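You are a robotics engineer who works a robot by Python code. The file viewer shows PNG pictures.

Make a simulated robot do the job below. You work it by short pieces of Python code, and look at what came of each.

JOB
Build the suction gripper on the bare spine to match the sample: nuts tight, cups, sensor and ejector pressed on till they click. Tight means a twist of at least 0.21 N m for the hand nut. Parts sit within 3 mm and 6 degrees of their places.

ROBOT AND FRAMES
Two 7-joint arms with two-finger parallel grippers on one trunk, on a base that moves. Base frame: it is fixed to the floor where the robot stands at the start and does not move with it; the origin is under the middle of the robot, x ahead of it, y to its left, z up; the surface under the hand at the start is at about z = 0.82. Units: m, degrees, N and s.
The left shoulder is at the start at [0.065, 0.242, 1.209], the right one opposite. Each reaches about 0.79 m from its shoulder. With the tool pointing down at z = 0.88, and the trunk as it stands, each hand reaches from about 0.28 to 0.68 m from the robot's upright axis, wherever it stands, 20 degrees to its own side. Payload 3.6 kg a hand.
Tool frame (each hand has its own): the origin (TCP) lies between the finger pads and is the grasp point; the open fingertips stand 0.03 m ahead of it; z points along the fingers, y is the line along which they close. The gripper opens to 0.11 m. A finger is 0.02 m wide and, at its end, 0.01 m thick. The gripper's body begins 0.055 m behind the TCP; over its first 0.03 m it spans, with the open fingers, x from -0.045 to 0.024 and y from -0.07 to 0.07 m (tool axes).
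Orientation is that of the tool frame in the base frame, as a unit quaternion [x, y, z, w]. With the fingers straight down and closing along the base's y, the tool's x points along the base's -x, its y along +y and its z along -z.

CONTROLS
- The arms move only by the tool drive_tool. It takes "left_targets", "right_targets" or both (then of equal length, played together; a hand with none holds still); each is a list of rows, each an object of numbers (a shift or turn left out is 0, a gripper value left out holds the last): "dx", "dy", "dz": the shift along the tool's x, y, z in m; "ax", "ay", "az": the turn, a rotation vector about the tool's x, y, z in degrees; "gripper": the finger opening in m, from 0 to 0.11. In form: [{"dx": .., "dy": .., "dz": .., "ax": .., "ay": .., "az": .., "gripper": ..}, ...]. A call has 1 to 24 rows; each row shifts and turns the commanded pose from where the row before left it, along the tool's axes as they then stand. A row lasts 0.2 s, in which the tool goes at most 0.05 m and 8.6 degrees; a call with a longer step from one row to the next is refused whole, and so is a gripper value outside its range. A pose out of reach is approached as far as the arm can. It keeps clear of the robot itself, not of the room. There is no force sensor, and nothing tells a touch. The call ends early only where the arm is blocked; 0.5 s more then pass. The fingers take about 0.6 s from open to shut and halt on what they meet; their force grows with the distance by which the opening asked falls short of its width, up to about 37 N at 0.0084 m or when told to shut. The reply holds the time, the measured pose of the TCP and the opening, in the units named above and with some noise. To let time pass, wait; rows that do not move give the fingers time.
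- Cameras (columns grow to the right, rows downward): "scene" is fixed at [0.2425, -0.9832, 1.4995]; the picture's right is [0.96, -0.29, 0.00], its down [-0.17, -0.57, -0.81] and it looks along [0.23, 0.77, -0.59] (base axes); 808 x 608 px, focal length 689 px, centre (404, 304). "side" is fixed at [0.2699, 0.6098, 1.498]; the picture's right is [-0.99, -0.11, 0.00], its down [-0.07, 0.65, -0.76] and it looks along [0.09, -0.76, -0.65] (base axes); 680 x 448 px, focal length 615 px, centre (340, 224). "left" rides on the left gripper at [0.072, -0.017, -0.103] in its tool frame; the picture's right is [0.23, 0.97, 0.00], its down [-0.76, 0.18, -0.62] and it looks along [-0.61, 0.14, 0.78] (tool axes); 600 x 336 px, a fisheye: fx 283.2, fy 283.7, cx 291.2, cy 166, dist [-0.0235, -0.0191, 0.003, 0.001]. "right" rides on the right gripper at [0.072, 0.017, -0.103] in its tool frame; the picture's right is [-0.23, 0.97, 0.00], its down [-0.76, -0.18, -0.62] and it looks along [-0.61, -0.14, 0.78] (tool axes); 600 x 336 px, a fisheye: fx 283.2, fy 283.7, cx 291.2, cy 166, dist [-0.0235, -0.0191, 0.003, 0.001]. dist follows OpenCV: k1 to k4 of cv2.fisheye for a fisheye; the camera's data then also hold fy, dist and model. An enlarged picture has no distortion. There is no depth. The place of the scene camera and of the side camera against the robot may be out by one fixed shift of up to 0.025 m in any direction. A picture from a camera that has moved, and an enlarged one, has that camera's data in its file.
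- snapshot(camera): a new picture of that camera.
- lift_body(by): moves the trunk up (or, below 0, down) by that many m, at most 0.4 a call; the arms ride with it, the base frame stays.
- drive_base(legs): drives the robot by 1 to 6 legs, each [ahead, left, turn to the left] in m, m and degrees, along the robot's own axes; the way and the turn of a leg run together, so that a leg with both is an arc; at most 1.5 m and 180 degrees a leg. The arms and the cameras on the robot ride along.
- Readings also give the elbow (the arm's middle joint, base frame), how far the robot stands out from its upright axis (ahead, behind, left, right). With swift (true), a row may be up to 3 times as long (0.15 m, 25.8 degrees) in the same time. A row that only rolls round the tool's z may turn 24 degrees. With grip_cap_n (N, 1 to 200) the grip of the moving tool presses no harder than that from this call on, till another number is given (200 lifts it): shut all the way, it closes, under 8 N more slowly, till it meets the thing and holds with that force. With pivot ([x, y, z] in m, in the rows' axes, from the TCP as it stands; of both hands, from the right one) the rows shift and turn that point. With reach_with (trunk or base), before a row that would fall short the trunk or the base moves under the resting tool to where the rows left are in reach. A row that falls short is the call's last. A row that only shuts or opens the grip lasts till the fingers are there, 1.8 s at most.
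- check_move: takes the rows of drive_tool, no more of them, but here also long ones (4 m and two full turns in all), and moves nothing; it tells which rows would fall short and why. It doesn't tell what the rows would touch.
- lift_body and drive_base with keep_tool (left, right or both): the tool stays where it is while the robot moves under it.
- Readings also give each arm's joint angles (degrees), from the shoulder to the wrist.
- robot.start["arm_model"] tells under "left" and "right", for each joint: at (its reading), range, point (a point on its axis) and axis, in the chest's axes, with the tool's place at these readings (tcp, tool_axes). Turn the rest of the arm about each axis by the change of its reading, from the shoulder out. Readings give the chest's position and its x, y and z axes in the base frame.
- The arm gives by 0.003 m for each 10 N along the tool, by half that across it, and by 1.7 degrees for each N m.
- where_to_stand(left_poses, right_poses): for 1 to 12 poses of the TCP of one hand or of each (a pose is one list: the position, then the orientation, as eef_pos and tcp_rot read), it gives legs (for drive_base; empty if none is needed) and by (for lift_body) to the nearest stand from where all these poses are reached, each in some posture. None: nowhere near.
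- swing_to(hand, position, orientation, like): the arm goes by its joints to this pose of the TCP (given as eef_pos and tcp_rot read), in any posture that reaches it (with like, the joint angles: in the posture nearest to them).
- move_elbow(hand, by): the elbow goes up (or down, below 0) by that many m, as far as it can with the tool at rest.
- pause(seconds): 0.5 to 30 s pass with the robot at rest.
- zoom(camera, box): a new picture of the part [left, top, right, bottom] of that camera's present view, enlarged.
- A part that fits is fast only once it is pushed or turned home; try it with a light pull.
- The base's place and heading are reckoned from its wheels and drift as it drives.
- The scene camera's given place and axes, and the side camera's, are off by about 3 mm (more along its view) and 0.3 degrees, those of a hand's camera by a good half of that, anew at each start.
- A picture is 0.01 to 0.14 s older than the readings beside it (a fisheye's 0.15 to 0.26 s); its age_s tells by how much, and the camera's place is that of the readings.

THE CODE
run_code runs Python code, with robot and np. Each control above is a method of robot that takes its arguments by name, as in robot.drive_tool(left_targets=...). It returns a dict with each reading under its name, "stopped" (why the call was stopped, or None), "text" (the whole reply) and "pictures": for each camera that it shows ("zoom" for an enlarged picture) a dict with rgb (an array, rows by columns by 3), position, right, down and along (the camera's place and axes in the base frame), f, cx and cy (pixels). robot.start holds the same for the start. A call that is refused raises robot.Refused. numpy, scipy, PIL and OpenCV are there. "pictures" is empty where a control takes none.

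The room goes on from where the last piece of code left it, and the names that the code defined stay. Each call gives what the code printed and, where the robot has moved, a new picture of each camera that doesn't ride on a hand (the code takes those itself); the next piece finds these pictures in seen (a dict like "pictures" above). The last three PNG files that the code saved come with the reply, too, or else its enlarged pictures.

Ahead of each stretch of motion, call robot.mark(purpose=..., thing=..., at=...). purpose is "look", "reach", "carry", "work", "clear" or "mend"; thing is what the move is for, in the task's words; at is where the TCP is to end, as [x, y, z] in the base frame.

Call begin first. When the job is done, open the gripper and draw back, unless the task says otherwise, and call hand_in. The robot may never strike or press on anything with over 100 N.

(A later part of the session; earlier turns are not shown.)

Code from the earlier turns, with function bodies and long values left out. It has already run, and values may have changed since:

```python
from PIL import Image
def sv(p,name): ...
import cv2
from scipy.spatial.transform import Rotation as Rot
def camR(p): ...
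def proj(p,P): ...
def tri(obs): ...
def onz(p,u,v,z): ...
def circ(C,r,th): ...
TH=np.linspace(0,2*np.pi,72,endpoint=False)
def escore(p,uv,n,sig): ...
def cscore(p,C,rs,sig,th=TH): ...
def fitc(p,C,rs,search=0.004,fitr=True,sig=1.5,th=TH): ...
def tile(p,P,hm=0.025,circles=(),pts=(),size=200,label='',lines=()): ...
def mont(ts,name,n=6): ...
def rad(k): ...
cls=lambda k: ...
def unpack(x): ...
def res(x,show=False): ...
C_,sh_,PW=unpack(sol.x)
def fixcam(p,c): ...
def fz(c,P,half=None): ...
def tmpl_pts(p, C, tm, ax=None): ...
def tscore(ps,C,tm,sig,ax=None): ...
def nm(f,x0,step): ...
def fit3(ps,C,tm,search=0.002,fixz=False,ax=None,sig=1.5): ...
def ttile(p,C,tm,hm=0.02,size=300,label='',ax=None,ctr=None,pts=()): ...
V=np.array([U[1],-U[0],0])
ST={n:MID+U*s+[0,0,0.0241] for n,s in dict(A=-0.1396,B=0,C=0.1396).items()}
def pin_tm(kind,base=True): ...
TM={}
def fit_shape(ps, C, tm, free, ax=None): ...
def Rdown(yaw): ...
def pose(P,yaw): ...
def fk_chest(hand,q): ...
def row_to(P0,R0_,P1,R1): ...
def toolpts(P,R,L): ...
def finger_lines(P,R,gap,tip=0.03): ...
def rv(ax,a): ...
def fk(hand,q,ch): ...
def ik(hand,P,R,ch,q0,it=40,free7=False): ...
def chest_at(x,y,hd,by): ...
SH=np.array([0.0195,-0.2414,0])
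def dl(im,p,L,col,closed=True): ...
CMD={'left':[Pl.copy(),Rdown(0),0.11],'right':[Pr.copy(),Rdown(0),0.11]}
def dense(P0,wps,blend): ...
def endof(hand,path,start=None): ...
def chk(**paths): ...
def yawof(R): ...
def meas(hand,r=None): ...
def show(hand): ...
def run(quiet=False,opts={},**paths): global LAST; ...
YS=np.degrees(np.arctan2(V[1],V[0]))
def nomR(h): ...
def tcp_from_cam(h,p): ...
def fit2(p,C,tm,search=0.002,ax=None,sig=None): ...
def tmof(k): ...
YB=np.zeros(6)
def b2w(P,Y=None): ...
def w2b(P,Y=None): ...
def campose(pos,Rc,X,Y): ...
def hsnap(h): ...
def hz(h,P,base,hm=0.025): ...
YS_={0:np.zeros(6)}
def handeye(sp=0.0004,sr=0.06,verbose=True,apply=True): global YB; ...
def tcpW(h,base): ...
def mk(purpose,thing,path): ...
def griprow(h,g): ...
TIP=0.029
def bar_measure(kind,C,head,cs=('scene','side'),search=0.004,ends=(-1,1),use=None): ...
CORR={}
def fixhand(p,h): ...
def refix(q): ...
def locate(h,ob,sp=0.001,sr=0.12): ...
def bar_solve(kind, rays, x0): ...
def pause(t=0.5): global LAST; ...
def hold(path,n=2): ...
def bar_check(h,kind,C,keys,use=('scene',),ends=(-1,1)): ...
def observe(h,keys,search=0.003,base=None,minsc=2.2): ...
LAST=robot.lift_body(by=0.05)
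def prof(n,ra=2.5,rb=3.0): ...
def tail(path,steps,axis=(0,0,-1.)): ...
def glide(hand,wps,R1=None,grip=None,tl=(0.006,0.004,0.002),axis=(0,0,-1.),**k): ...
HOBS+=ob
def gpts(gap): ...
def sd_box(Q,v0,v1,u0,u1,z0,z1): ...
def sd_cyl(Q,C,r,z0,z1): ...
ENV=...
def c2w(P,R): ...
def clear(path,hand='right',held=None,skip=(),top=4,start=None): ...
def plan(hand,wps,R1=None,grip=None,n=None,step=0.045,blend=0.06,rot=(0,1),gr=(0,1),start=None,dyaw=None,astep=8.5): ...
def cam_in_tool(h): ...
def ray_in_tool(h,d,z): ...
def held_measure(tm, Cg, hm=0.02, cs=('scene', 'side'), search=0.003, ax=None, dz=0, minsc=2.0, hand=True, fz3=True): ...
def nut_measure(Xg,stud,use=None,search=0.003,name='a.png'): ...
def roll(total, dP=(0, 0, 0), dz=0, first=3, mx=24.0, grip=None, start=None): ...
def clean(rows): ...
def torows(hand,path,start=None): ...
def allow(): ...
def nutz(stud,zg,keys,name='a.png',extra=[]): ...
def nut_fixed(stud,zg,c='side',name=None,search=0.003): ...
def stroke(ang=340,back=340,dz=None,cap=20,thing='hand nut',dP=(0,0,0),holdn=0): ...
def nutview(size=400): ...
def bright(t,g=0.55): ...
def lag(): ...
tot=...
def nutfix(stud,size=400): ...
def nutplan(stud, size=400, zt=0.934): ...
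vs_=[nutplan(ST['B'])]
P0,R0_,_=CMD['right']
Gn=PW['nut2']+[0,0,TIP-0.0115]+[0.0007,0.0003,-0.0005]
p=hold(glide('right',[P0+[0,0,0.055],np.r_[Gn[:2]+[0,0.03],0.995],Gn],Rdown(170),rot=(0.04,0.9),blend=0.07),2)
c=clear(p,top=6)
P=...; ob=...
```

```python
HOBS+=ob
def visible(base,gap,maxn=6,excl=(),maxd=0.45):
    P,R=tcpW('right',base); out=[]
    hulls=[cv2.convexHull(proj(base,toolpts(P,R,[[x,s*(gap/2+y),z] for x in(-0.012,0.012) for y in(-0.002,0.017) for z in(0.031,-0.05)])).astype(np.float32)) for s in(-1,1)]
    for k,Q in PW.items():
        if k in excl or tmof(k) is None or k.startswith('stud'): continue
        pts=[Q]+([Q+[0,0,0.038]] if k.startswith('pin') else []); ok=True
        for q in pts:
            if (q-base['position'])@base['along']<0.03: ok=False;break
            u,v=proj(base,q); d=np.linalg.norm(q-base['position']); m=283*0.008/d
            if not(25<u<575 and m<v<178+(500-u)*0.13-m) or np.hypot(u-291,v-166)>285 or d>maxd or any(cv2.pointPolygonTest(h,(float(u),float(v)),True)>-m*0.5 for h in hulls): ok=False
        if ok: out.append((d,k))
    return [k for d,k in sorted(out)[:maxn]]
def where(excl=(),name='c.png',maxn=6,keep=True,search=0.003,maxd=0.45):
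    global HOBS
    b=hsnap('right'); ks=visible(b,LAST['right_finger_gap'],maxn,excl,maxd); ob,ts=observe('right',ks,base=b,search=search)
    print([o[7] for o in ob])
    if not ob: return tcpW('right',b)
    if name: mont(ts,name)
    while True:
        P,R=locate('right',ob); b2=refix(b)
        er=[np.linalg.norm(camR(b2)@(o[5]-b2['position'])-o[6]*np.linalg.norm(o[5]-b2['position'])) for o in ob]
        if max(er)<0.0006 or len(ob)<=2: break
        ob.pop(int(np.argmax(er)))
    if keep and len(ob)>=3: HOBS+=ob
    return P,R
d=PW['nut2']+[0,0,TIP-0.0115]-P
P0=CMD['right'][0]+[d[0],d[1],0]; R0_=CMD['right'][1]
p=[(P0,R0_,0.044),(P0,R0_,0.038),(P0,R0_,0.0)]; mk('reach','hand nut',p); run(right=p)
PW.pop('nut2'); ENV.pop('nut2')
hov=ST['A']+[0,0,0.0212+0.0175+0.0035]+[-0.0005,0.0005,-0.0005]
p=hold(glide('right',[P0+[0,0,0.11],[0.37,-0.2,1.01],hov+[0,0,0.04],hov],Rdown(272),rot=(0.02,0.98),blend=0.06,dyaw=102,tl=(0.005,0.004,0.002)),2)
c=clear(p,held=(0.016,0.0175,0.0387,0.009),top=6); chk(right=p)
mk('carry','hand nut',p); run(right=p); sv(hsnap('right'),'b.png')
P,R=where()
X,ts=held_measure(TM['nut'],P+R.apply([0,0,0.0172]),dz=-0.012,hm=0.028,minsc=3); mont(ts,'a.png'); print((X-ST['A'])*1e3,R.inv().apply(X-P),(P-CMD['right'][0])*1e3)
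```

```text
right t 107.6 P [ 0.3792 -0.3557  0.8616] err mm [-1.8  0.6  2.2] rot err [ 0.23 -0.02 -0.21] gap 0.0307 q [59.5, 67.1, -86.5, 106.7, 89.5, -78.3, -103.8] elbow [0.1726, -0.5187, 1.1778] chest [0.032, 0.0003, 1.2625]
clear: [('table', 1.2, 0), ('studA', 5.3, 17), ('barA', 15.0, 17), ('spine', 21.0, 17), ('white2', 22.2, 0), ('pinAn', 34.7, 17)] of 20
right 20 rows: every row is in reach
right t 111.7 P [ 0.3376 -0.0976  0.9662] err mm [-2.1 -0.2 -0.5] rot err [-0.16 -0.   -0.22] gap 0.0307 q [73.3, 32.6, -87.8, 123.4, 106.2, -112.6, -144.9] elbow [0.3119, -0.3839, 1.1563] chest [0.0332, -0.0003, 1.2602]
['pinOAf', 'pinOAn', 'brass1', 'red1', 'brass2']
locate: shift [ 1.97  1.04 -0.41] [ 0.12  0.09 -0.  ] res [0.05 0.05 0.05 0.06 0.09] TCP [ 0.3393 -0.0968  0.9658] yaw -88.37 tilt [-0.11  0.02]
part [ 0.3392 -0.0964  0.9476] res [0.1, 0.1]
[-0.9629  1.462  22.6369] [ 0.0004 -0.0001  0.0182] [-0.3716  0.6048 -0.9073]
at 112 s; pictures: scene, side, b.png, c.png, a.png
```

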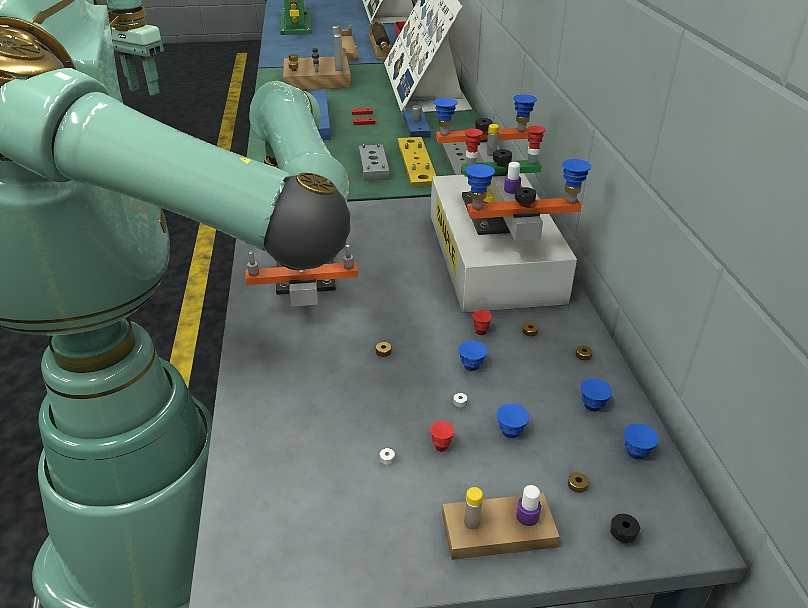

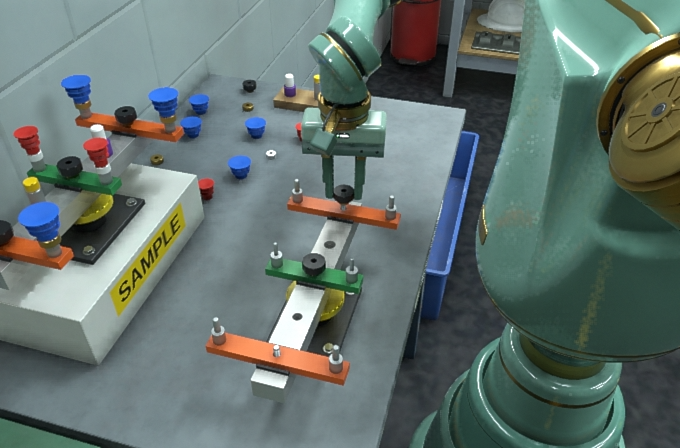

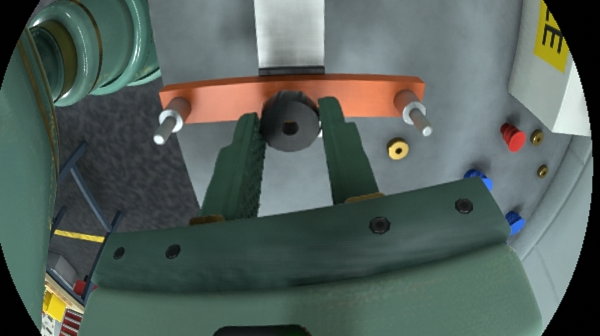

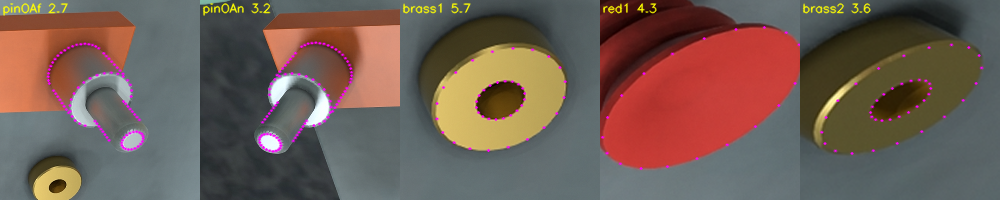

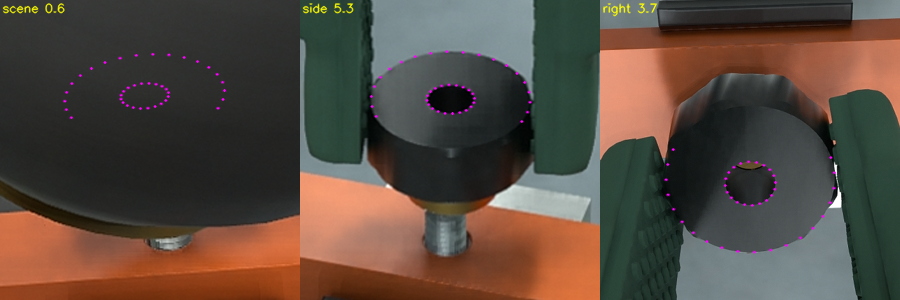

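```python
d=ST['A']-X; P0=CMD['right'][0]; R0_=CMD['right'][1]
p=[(P0+[d[0]*.6,d[1]*.6,0],R0_,None),(P0+[d[0],d[1],-0.0005],R0_,None),(P0+[d[0],d[1],-0.002],R0_,None),(P0+[d[0],d[1],-0.004],R0_,None),(P0+[d[0],d[1],-0.006],R0_,None)]
mk('carry','hand nut',p); run(right=p)
z,t=nut_fixed(ST['A'],X[2]-0.006,name='a.png')
if z<0.9432:
    P0=CMD['right'][0]; p=plan('right',[P0+[0,0,0.9388-z-0.001]],n=2); mk('carry','hand nut',p); run(right=p); z,t=nut_fixed(ST['A'],0.939,name='a.png'); print(allow())
```

```text
right t 113.1 P [ 0.3407 -0.0981  0.961 ] err mm [0.1 0.7 0.3] rot err [-0.24  0.08 -0.22] gap 0.0307 q [72.5, 32.8, -87.7, 122.6, 105.2, -112.2, -146.0] elbow [0.3077, -0.3869, 1.1557] chest [0.033, -0.0004, 1.2602]
side nut z 0.9424 side err [1.13 0.13] gap to seat 8.43 score 5.0
right t 113.7 P [ 0.34   -0.0987  0.958 ] err mm [-0.6  0.1  2. ] rot err [-0.16 -0.   -0.22] gap 0.0307 q [71.9, 32.8, -87.8, 122.4, 104.6, -111.9, -146.3] elbow [0.3112, -0.3858, 1.1519] chest [0.0321, -0.0005, 1.2606]
side nut z 0.9389 side err [0.15 0.02] gap to seat 4.86 score 4.7
(320.0, -30.0)
at 114 s; pictures: scene, side, a.png
```

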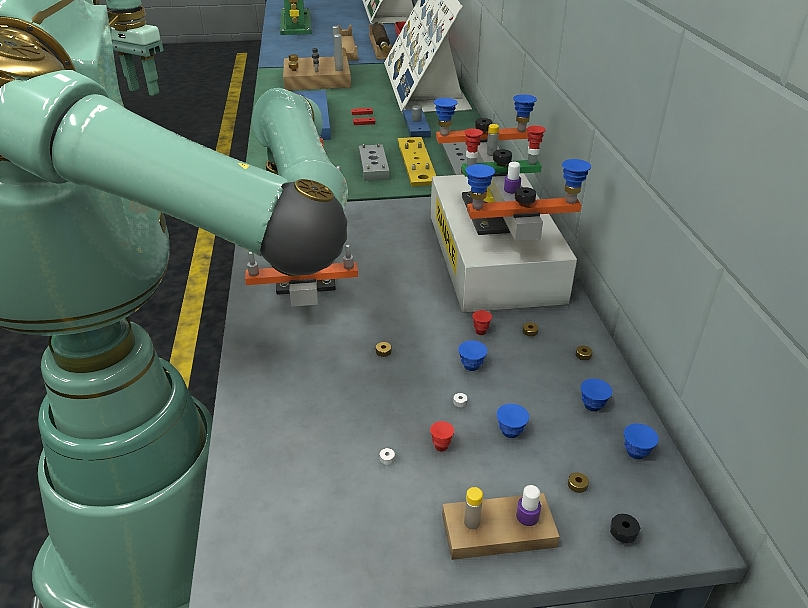

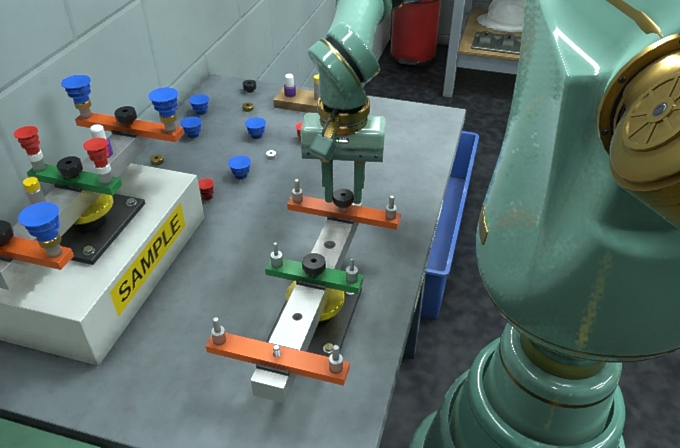

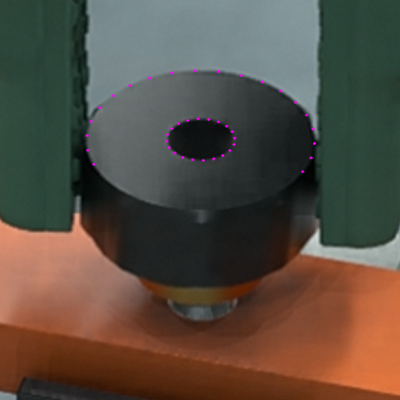

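```python
p=roll(310,dz=0.0011); mk('work','hand nut',p); run(right=p); print(allow()); ts=[]
z,t=nut_fixed(ST['A'],0.9378); ts.append(t)
if z<0.9383:
    for i in range(3):
        stroke(ang=330,back=330,cap=200); z,t=nut_fixed(ST['A'],0.9378-0.00115*(i+1)); ts.append(t)
mont(ts,'a.png',4)
```

```text
right t 117.1 P [ 0.3409 -0.0992  0.9559] err mm [ 0.3 -0.4  1. ] rot err [-0.18 -0.18 -0.07] gap 0.0306 q [91.3, 30.3, -109.0, 122.3, 101.4, -88.6, 158.8] elbow [0.3347, -0.3727, 1.2292] chest [0.0322, 0.0005, 1.2602]
(10.0, -340.0)
side nut z 0.9378 side err [0.03 0.  ] gap to seat 3.81 score 3.5
right t 125.2 P [ 0.3412 -0.0982  0.9528] err mm [ 0.6  0.6 -1. ] rot err [-0.07 -0.22 -0.43] gap 0.0307 q [91.2, 30.2, -109.4, 122.1, 100.9, -88.1, 158.8] elbow [0.3345, -0.3757, 1.2288] chest [0.0325, 0.0005, 1.2604]
gap at grip 0.0307 (10.0, -340.0)
side nut z 0.9366 side err [-0.02 -0.  ] gap to seat 2.62 score 3.4
right t 133.3 P [ 0.3403 -0.0978  0.9514] err mm [-0.3  1.  -1.2] rot err [ 0.07 -0.15 -0.07] gap 0.0307 q [90.9, 30.3, -109.1, 122.4, 100.9, -88.4, 158.9] elbow [0.3345, -0.3754, 1.2278] chest [0.0327, 0.0008, 1.2593]
gap at grip 0.0307 (10.0, -340.0)
side nut z 0.9355 side err [-0.06 -0.01] gap to seat 1.50 score 3.5
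right t 141.4 P [ 0.3413 -0.0994  0.9493] err mm [ 0.7 -0.6 -2.2] rot err [-0.22 -0.29 -0.17] gap 0.0307 q [90.4, 30.2, -109.4, 121.9, 100.2, -88.1, 158.5] elbow [0.3347, -0.3765, 1.227] chest [0.0322, -0.0002, 1.2621]
gap at grip 0.0307 (10.0, -340.0)
side nut z 0.9343 side err [-0.01 -0.  ] gap to seat 0.33 score 3.7
at 141 s; pictures: scene, side, a.png
```

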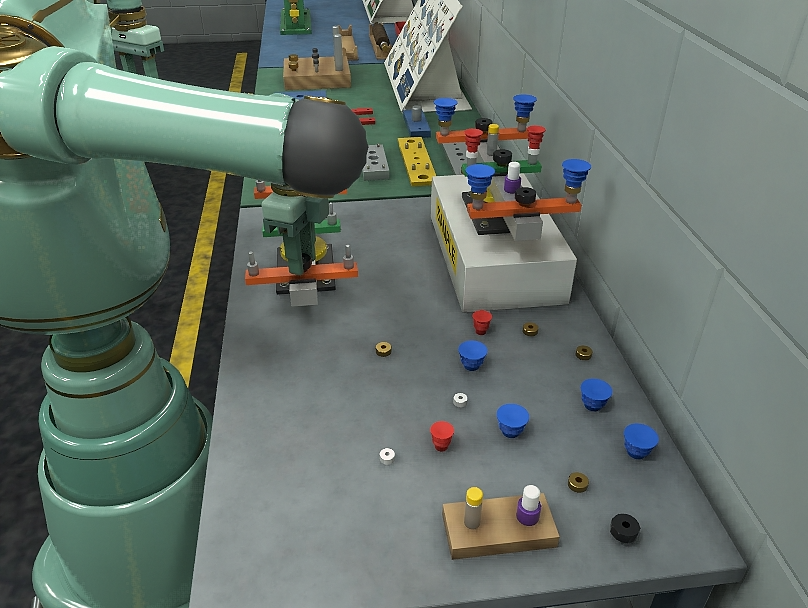

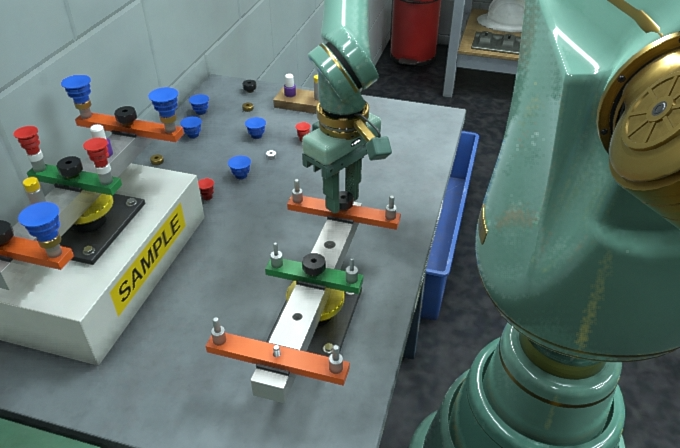

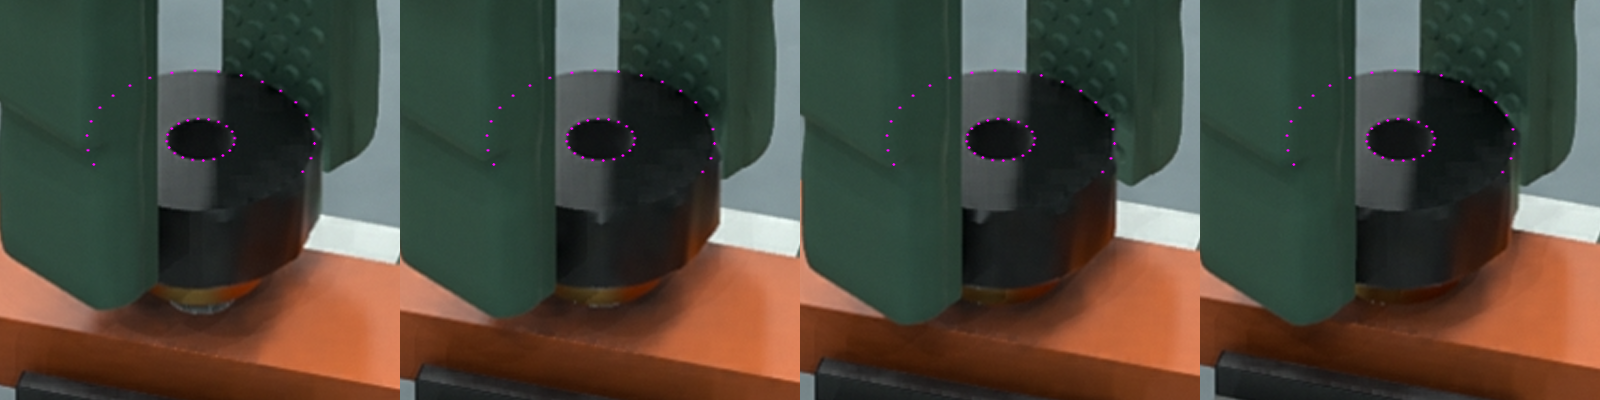

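```python
def tighten(first,stud,maxn=6,thr=0.62):
    p=roll(first,dz=0.0003); mk('work','hand nut',p); run(right=p,quiet=True); l=lag(); tot=first; print(tot,'lag',l,LAST['right_finger_gap']); vs_=[nutplan(stud,300)]
    for i in range(maxn):
        if np.mean(l)>thr: break
        p=roll(14,mx=8); mk('work','hand nut',p); run(right=p,quiet=True); tot+=14; l=lag(); print(tot,'lag',l,LAST['right_finger_gap']); vs_.append(nutplan(stud,300))
    mont(vs_,'a.png',4)
stroke(ang=0,back=280,cap=200); print(lag())
tighten(115,ST['A']); show('right')
z,t=nut_fixed(ST['A'],0.934)
```

```text
(0.09, 0.16)
115 lag (0.31, 0.28) 0.0306
129 lag (0.49, 0.51) 0.0306
143 lag (0.24, 0.24) 0.0306
157 lag (0.44, 0.54) 0.0306
171 lag (0.95, 0.86) 0.0307
right t 150.1 P [ 0.3382 -0.0974  0.9482] err mm [-2.4  1.4 -3. ] rot err [ 0.45 -0.24  0.86] gap 0.0307 q [83.5, 32.0, -101.8, 122.2, 100.7, -95.9, 49.9] elbow [0.328, -0.3801, 1.1963] chest [0.0312, 0.0005, 1.2607]
side nut z 0.9338 side err [0.16 0.02] gap to seat -0.18 score 3.8
at 150 s; pictures: scene, side, a.png
```

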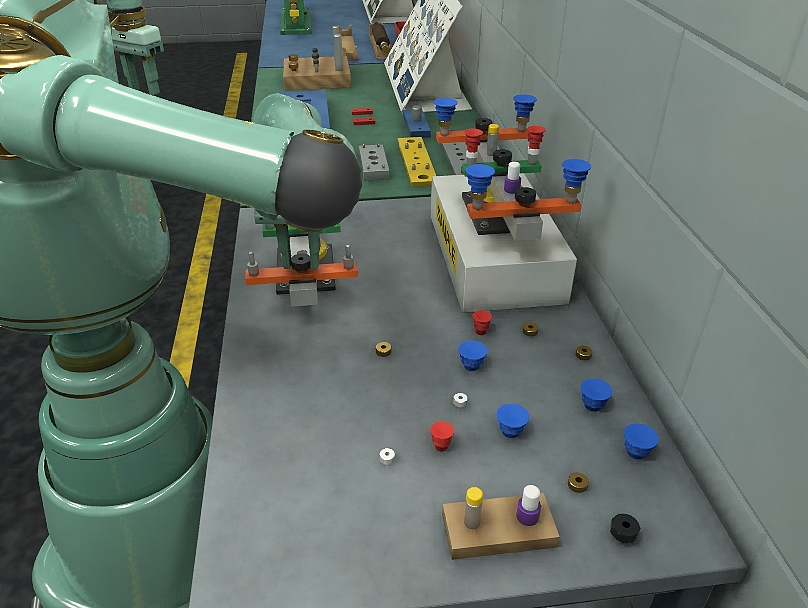

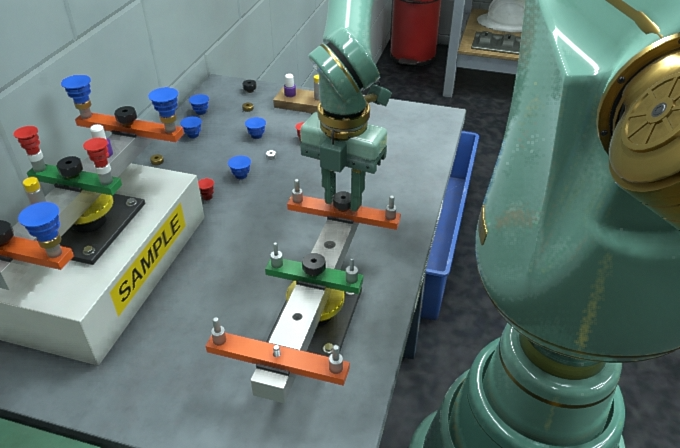

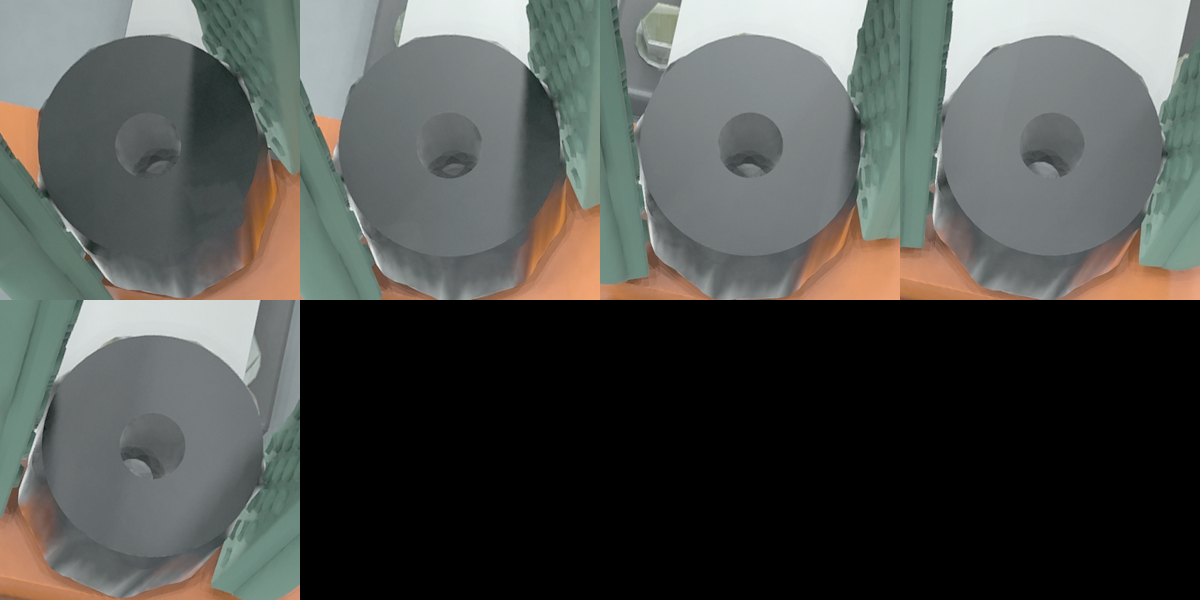

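```python
v0=nutplan(ST['A'],400)
p=roll(10,mx=8); mk('work','hand nut',p); run(right=p); print(lag()); mont([v0,nutplan(ST['A'],400)],'a.png')
ENV['nutA']=('c',ST['A'],0.016,0.913,0.934)
CHn=(np.array([0.0327,-0.002,1.2615]),np.array(LAST['chest axes']).T)
def chest_at(x,y,hd,by=0):
    Rz=Rot.from_euler('z',hd,degrees=True).as_matrix(); return (np.array([x,y,by])+Rz@CHn[0],Rz@CHn[1])
pts_={k:np.r_[PW[k][:2],0.853] for k in PW if k.startswith(('brass','white','nut','blue','red'))}
pts_.update({k:np.r_[PW[k][:2],0.9] for k in('sensor','ejector')})
pts_.update({n+s:ST[n]+V*d*(0.0518 if n=='B' else 0.07175)+[0,0,0.05] for n in 'ABC' for s,d in(('n',-1),('f',1))})
for x,y,hd in[(0,-0.2,45),(0,-0.2,50),(-0.01,-0.2,50),(0,-0.18,45),(0.0,-0.2,42),(0.01,-0.17,40)]:
    ch=chest_at(x,y,hd); s=ch[1]@SH+ch[0]
    d={k:np.linalg.norm(P+[0,0,0.19]-s) for k,P in pts_.items()}; o=sorted(d,key=d.get)
    print((x,y,hd),'edge %.3f'%(0.2238-np.array([x,y,0])@V),s,[(k,round(float(d[k]),3)) for k in o[:3]+o[-5:]])
im=fixcam(robot.snapshot(camera='side')['pictures']['side'],'side'); a=im['rgb'].copy()
for z in(0.78,0.82,0.9,1.0):
    for r_,col in((0.1,(255,0,0)),(0.15,(255,255,0))): cv2.polylines(a,[np.round(proj(im,circ([0,0,z],r_,TH))).astype(np.int32)],True,col,1)
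Image.fromarray(a).save('b.png')
print('bin',onz(im,477,133,0.3),onz(im,447,273,0.3),onz(im,438,318,0.0),'leg',onz(im,413,358,0))
```

```text
right t 150.9 P [ 0.338  -0.099   0.9503] err mm [-2.6 -0.2 -0.9] rot err [0.   0.   0.75] gap 0.0306 q [84.3, 31.9, -102.7, 122.3, 101.0, -95.3, 60.1] elbow [0.3259, -0.3818, 1.2025] chest [0.0317, 0.0001, 1.2605]
(0.62, 0.75)
(0, -0.2, 45) edge 0.191 [ 0.2089 -0.3353  1.2598] [('An', 0.274), ('white2', 0.29), ('Af', 0.317), ('nut3', 0.526), ('Cn', 0.544), ('blue4', 0.552), ('brass3', 0.555), ('Cf', 0.567)]
(0, -0.2, 50) edge 0.191 [ 0.2199 -0.3166  1.2598] [('An', 0.254), ('white2', 0.29), ('Af', 0.297), ('Cn', 0.524), ('nut3', 0.528), ('brass3', 0.544), ('Cf', 0.546), ('blue4', 0.548)]
(-0.01, -0.2, 50) edge 0.200 [ 0.2099 -0.3166  1.2598] [('An', 0.256), ('white2', 0.295), ('Af', 0.304), ('Cn', 0.525), ('nut3', 0.535), ('Cf', 0.55), ('brass3', 0.554), ('blue4', 0.557)]
(0, -0.18, 45) edge 0.194 [ 0.2089 -0.3153  1.2598] [('An', 0.255), ('white2', 0.296), ('Af', 0.303), ('blue3', 0.526), ('nut3', 0.536), ('Cf', 0.549), ('brass3', 0.554), ('blue4', 0.558)]
(0.0, -0.2, 42) edge 0.191 [ 0.2016 -0.346   1.2598] [('An', 0.285), ('white2', 0.292), ('Af', 0.33), ('blue3', 0.528), ('blue4', 0.555), ('Cn', 0.556), ('brass3', 0.562), ('Cf', 0.58)]
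(0.01, -0.17, 40) edge 0.186 [ 0.2063 -0.323   1.2598] [('An', 0.263), ('white2', 0.295), ('Af', 0.31), ('Cn', 0.532), ('nut3', 0.534), ('brass3', 0.557), ('Cf', 0.557), ('blue4', 0.558)]
bin [-0.0081 -1.3368  0.3   ] [ 0.1108 -0.6055  0.3   ] [ 0.1041 -0.7065  0.    ] leg [ 0.1787 -0.5412  0.    ]
at 151 s; pictures: scene, side, a.png, b.png
```

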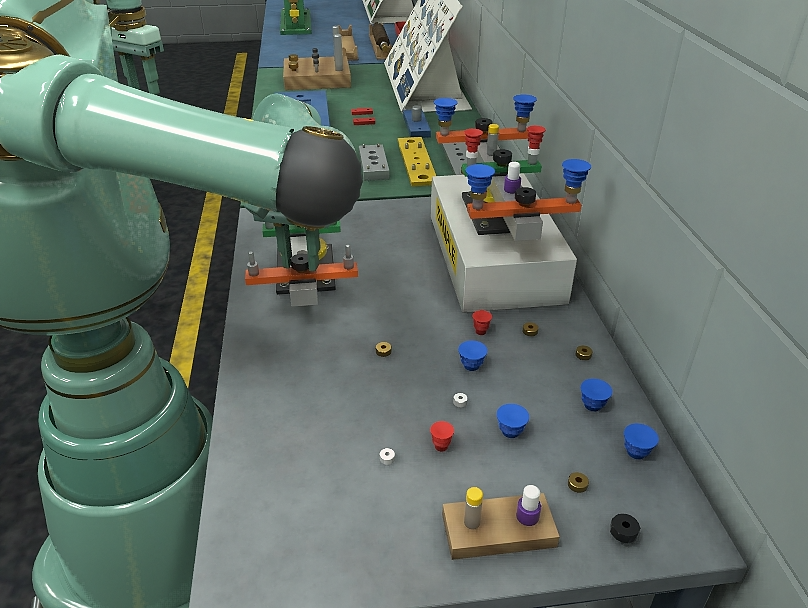

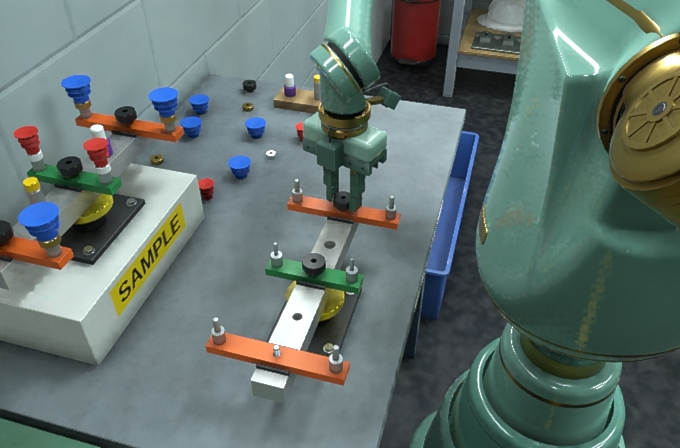

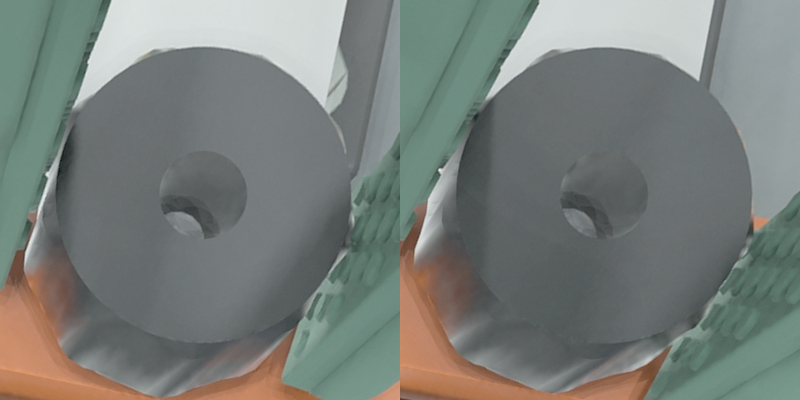

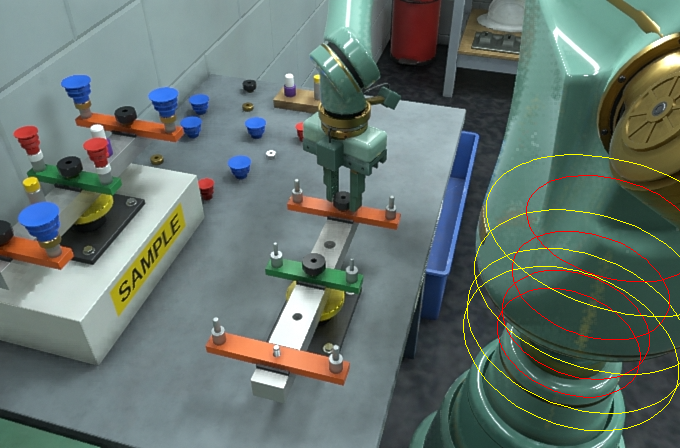

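```python
P0,R0_,_=CMD['right']
p=griprow('right',0.05)+plan('right',[P0+[0,0,0.065]],n=4); mk('clear','hand nut',p); run(right=p); print(LAST['text'])
sc=fixcam(robot.snapshot(camera='scene')['pictures']['scene'],'scene'); a=sc['rgb'].copy()
for z in(0.05,0.2):
    cv2.polylines(a,[np.round(proj(sc,circ([0,0,z],0.28,TH))).astype(np.int32)],True,(255,0,0),1)
b=hsnap('right'); sv(b,'b.png'); Image.fromarray(a).save('a.png')
b=hsnap('left'); sv(b,'c.png')
```

```text
right t 152.6 P [ 0.3389 -0.0992  1.0156] err mm [-1.7 -0.4 -0.6] rot err [0.04 0.16 0.08] gap 0.0497 q [94.1, 32.6, -100.2, 126.4, 113.0, -98.2, 63.2] elbow [0.3292, -0.3868, 1.2502] chest [0.0319, 0.0002, 1.2605]
time: 152.6
left_eef_pos: [0.1291, 0.531, 1.0306]
left_tcp_rot: [-0.382, 0.924, 0.0, 0.002]
left_finger_gap: 0.0456
left_joint angles: [39.4, 136.6, -81.2, 131.3, -90.6, 47.6, -154.8]
left_elbow: [-0.062, 0.4755, 1.4344]
right_eef_pos: [0.3389, -0.0992, 1.0156]
right_tcp_rot: [-0.508, 0.861, 0.001, -0.001]
right_finger_gap: 0.0497
right_joint angles: [94.1, 32.6, -100.2, 126.4, 113.0, -98.2, 63.2]
right_elbow: [0.3292, -0.3868, 1.2502]
right joints allow a turn about the tool's z of: [120.0, -270.0]
trunk travel left (down, up): [-0.375, 0.389]
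robot x, y, heading: [-0.0007, 0.0028, 0.2]
stands out: [0.403, 0.281, 0.588, 0.45]
chest position: [0.0319, 0.0002, 1.2605]
chest axes: [[0.996, 0.0, -0.0893], [0.0, 1.0, -0.0002], [0.0893, 0.0002, 0.996]]
at 153 s; pictures: scene, side, b.png, a.png, c.png
```

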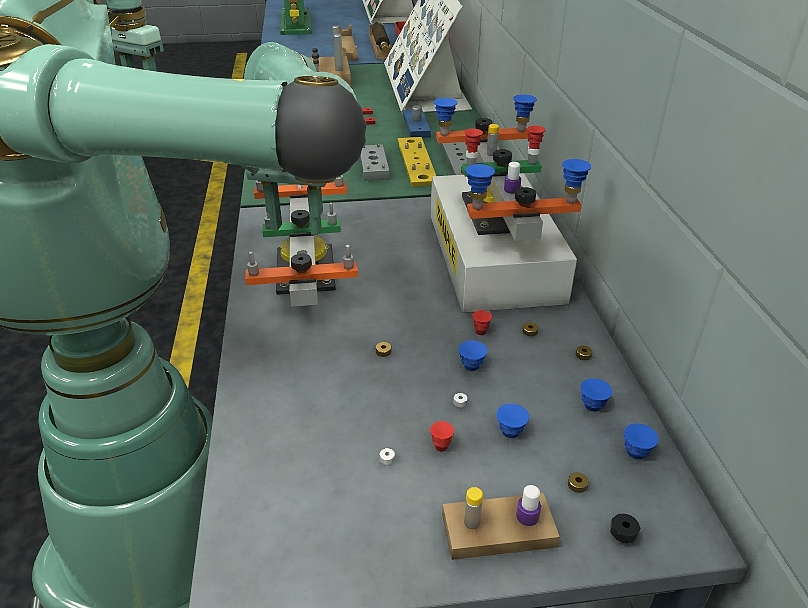

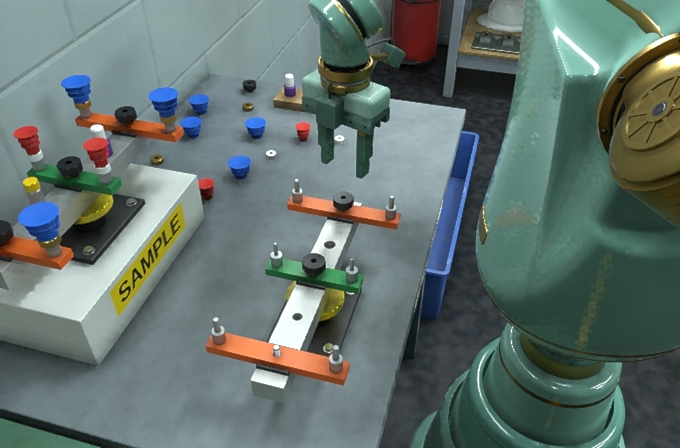

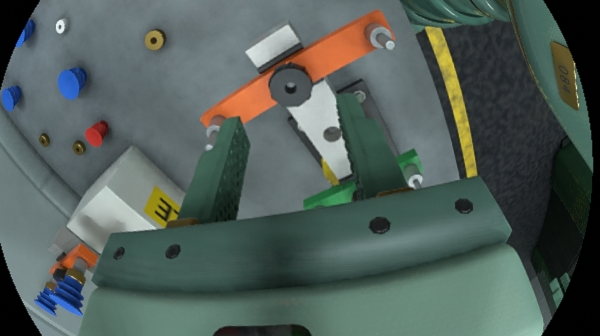

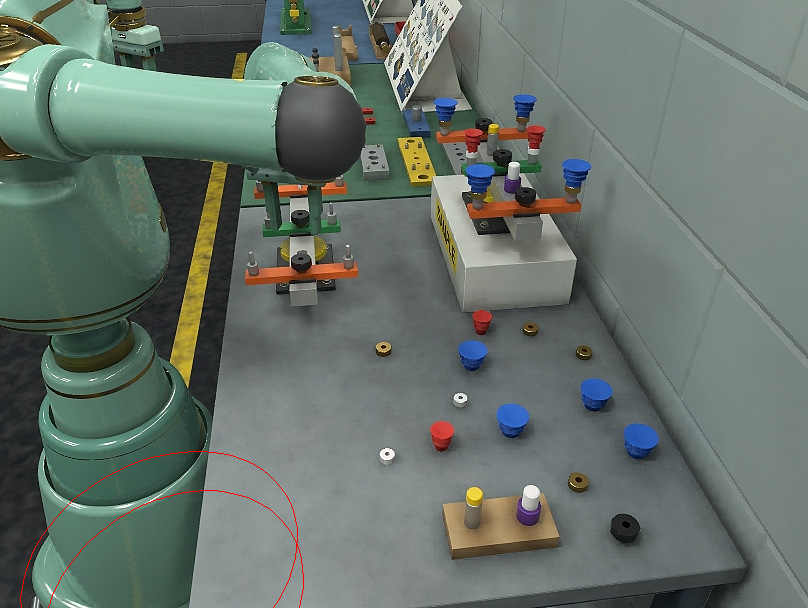

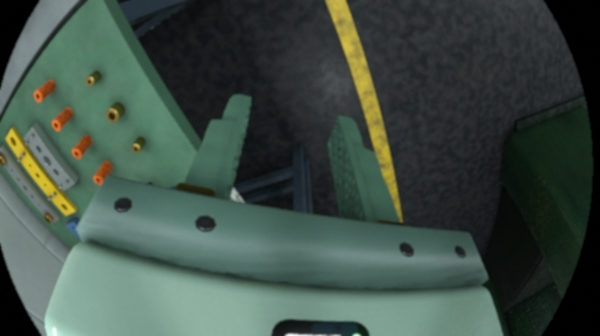

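```python
o0=np.array(LAST['robot x, y, heading'])
robot.mark(purpose='reach',thing='hand nut and far parts',at=[0.31,-0.02,1.016])
LAST=robot.drive_base(legs=[[-0.075,-0.181,45]]); print(LAST['text'])
o1=np.array(LAST['robot x, y, heading']); Rz=Rot.from_euler('z',o1[2]-o0[2],degrees=True)
for h in CMD:
    CMD[h][0]=Rz.apply(CMD[h][0]-[o0[0],o0[1],0])+[o1[0],o1[1],0]; CMD[h][1]=Rz*CMD[h][1]
show('right'); sv(hsnap('right'),'b.png')
```

```text
time: 155.3
left_eef_pos: [-0.2873, 0.2654, 1.0292]
left_tcp_rot: [0.711, -0.703, -0.001, -0.001]
left_finger_gap: 0.0456
left_joint angles: [39.4, 136.6, -81.2, 131.3, -90.6, 47.6, -154.8]
left_elbow: [-0.3802, 0.089, 1.4342]
right_eef_pos: [0.3102, -0.0263, 1.0141]
right_tcp_rot: [0.803, -0.596, -0.001, 0.001]
right_finger_gap: 0.0497
right_joint angles: [94.1, 32.7, -100.2, 126.4, 113.0, -98.2, 63.2]
right_elbow: [0.5078, -0.2329, 1.2527]
trunk travel left (down, up): [-0.375, 0.389]
robot x, y, heading: [0.0037, -0.1998, 45.4]
stands out: [0.404, 0.303, 0.588, 0.45]
chest position: [0.0259, -0.1746, 1.2618]
chest axes: [[0.6951, 0.7133, -0.0897], [-0.7162, 0.6979, -0.0003], [0.0624, 0.0644, 0.996]]
right t 155.3 P [ 0.3102 -0.0263  1.0141] err mm [-6.1  2.9 -2.1] rot err [-0.02  0.16  0.63] gap 0.0497 q [94.1, 32.7, -100.2, 126.4, 113.0, -98.2, 63.2] elbow [0.5078, -0.2329, 1.2527] chest [0.0259, -0.1746, 1.2618]
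at 155 s; pictures: scene, side, b.png
```

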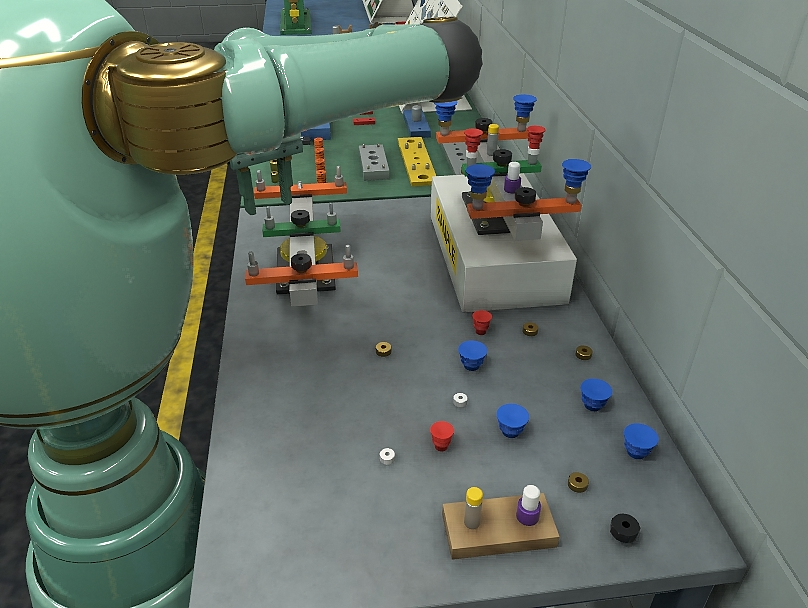

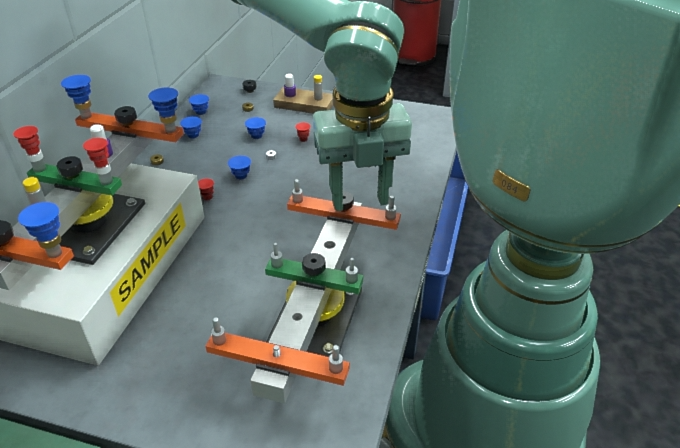

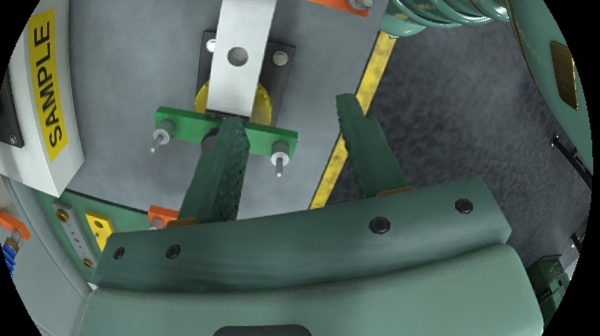

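```python
pause(0.5); ax_=np.array(LAST['chest axes']); hd=np.degrees(np.arctan2(-ax_[1][0],ax_[1][1])); print(hd,LAST['chest position'],LAST['robot x, y, heading'])
Rz2=Rot.from_euler('z',hd,degrees=True); c1=np.r_[LAST['chest position'][:2],0]; c0=np.array([0.0319,0.0002,0])
for h in CMD:
    Pold=Rz.inv().apply(CMD[h][0]-[o1[0],o1[1],0])+[o0[0],o0[1],0]; Rold=Rz.inv()*CMD[h][1]
    CMD[h][0]=Rz2.apply(Pold-c0)+c1; CMD[h][1]=Rz2*Rold
show('right'); STAND=1; CORR.clear()
b=hsnap('right'); a=b['rgb'].copy()
for k,Q in PW.items():
    if (Q-b['position'])@b['along']>0.03:
        u,v=proj(b,Q); cv2.circle(a,(int(u),int(v)),2,(255,0,255),-1)
Image.fromarray(a).resize((1200,672),Image.BICUBIC).save('b.png')
ob,ts=observe('right',['holeE','pinGBn','pinGBf'],0.008); mont(ts,'a.png'); P,R=locate('right',ob,0.02,2)
```

```text
45.709019842797716 [0.0256, -0.1748, 1.2618] [0.0036, -0.1996, 45.4]
right t 155.8 P [ 0.3101 -0.0266  1.0142] err mm [-2.  -3.6 -2. ] rot err [0.07 0.09 0.12] gap 0.0497 q [94.1, 32.7, -100.2, 126.4, 113.0, -98.2, 63.2] elbow [0.5068, -0.2375, 1.2506] chest [0.0256, -0.1748, 1.2618]
locate: shift [ 1.42  5.54 -0.21] [-0.11  0.29  0.74] res [0.01 0.   0.  ] TCP [ 0.3102 -0.022   1.0149] yaw 107.48 tilt [-0.09  0.31]
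at 156 s; pictures: scene, side, b.png, a.png
```

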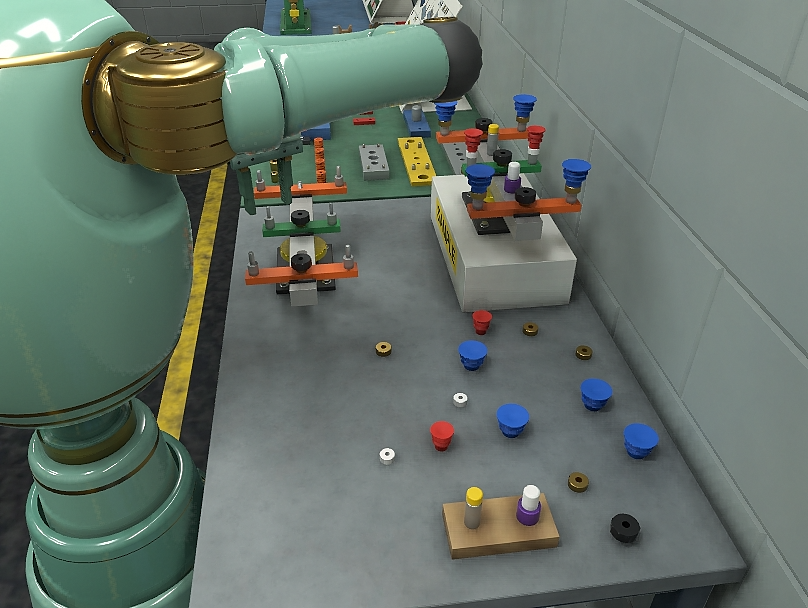

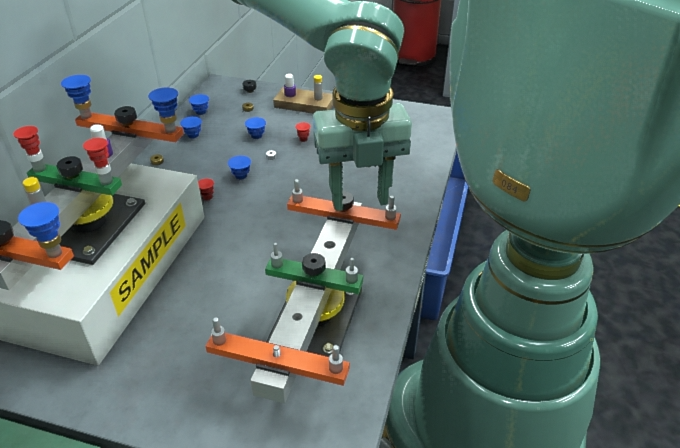

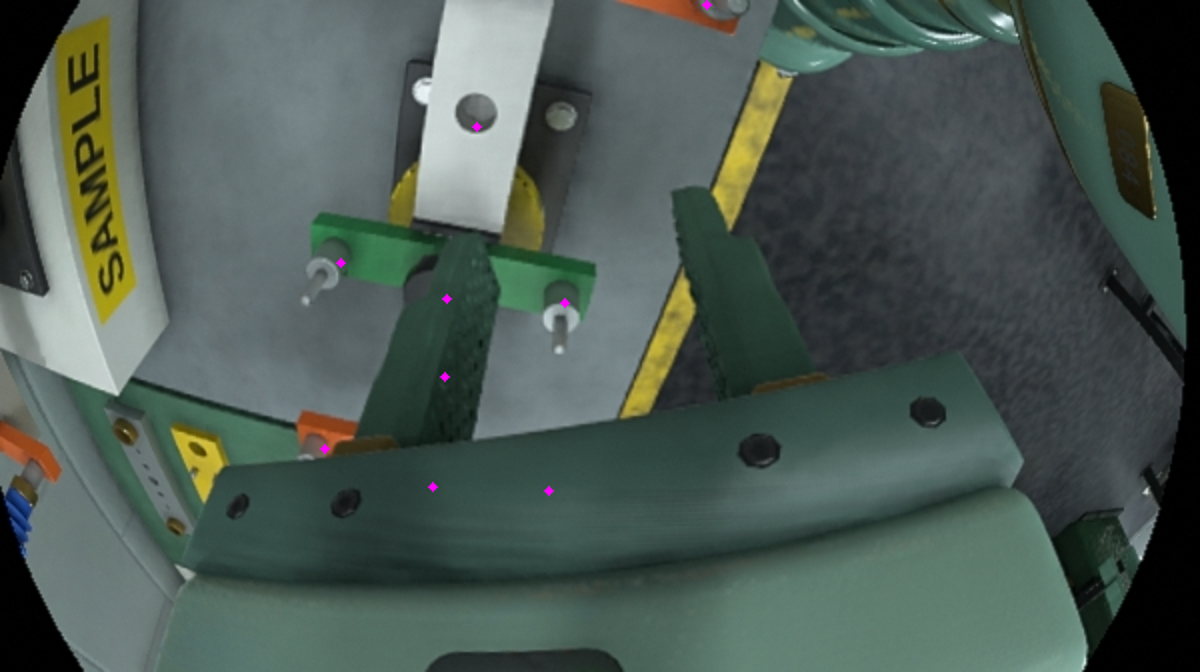

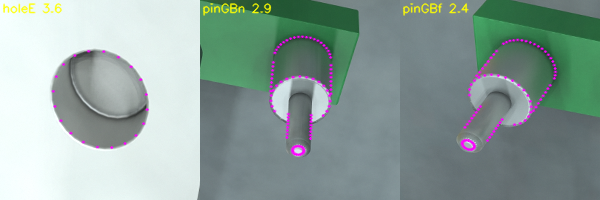

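```python
ts=[]
for kind,n in(('O','A'),('G','B')):
    o,t=bar_measure(kind,ST[n]-[0,0,0.0122],YS,search=0.0015); ts+=t
    for e,Q in zip('nf',o): print(n+e,(Q-PW['pin'+kind+n+e])*1e3); PW['pin'+kind+n+e]=Q
mont(ts,'a.png',4)
ob=[o[:5]+(PW[o[7]].copy(),)+o[6:] for o in ob]; HOBS+=ob; CORR.clear()
YS_[1]=YB+np.r_[0.0,0.005,0,0,0,0.012]
handeye(sp=0.0009,sr=0.08); P,R=locate('right',ob); print((P-b2w(CMD['right'][0]))*1e3, yawof(R)-yawof(c2w(*CMD['right'][:2])[1]))
```

```text
pins [array([ 0.2692, -0.0855,  0.9128]), array([ 0.4107, -0.1092,  0.9127])] mid [ 0.34   -0.0974  0.9128] len 0.1435 head -9.47 slope -0.05
An [0.0468 0.3312 0.1805]
Af [-0.0109  0.0325  0.0156]
pins [array([0.3128, 0.0486, 0.9133]), array([0.415 , 0.0311, 0.9126])] mid [0.3639 0.0398 0.9129] len 0.1036 head -9.7 slope -0.4
Bn [-0.0055  0.5178  0.4903]
Bf [-0.0439  0.1756 -0.109 ]
left mount (tool axes) mm [ 1.07 -0.4  -0.14] [0.11 0.08 0.23]
right mount (tool axes) mm [-0.41 -0.39  0.25] [0.03 0.1  0.03]
Y 0 [0.5  0.09 0.05] [ 0.004 -0.004 -0.056]
Y 1 [ 0.39  6.59 -0.31] [0.021 0.174 0.552]
('left', 2) [-0.29 -0.48 -0.17] [-0.02  0.03 -0.02] res [0.12 0.09 0.06]
('left', 4) [-0.81 -0.87 -0.4 ] [-0.02  0.01  0.01] res [0.02]
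('left', 7) [ 0.54 -1.18  0.61] [-0.05 -0.07  0.02] res [0.01 0.08 0.06 0.04]
('right', 0) [-0.36  0.48  0.02] [-0.05 -0.02 -0.07] res [0.11 0.11 0.02 0.02 0.09 0.07 0.07 0.02]
('right', 1) [ 0.14  1.63 -0.37] [ 0.  -0.   0.1] res [0.02 0.01 0.05 0.07 0.01 0.02]
('right', 3) [0.17 1.66 0.6 ] [ 0.04 -0.    0.05] res [0.04 0.08 0.03 0.06]
('right', 9) [-0.02 -0.52 -0.35] [ 0.07 -0.02 -0.07] res [0.02 0.14 0.01 0.15]
('right', 10) [-0.15  0.31 -0.35] [-0.05 -0.01  0.03] res [0.07 0.07 0.03 0.03 0.15]
('right', 11) [-0.99 -0.8   0.1 ] [ 0.07 -0.03 -0.01] res [0.06 0.16 0.02 0.02 0.14]
('right', 13) [-1.02 -0.    0.52] [-0.05  0.    0.04] res [0.07 0.12 0.05]
('right', 14) [ 0.28 -0.6   0.64] [-0.04 -0.01 -0.02] res [0.06 0.17 0.09 0.04 0.04]
('right', 23) [ 1.06  0.84 -0.39] [-0.01 -0.01 -0.04] res [0.05 0.04 0.02]
('right', 24) [ 1.28  0.26 -0.42] [0.07 0.05 0.01] res [0.04 0.06 0.08 0.06 0.09]
('right', 25) [ 0.    0.01 -0.03] [0.01 0.07 0.  ] res [0.22 0.33 0.24]
locate: shift [ 0.24 -0.04  0.  ] [0.02 0.13 0.01] res [0.21 0.32 0.22] TCP [ 0.3098 -0.0215  1.0153] yaw 107.35 tilt [0.08 0.35]
[-1.7701 -4.2194 -0.8936] 0.0934549860368179
at 156 s; pictures: a.png
```

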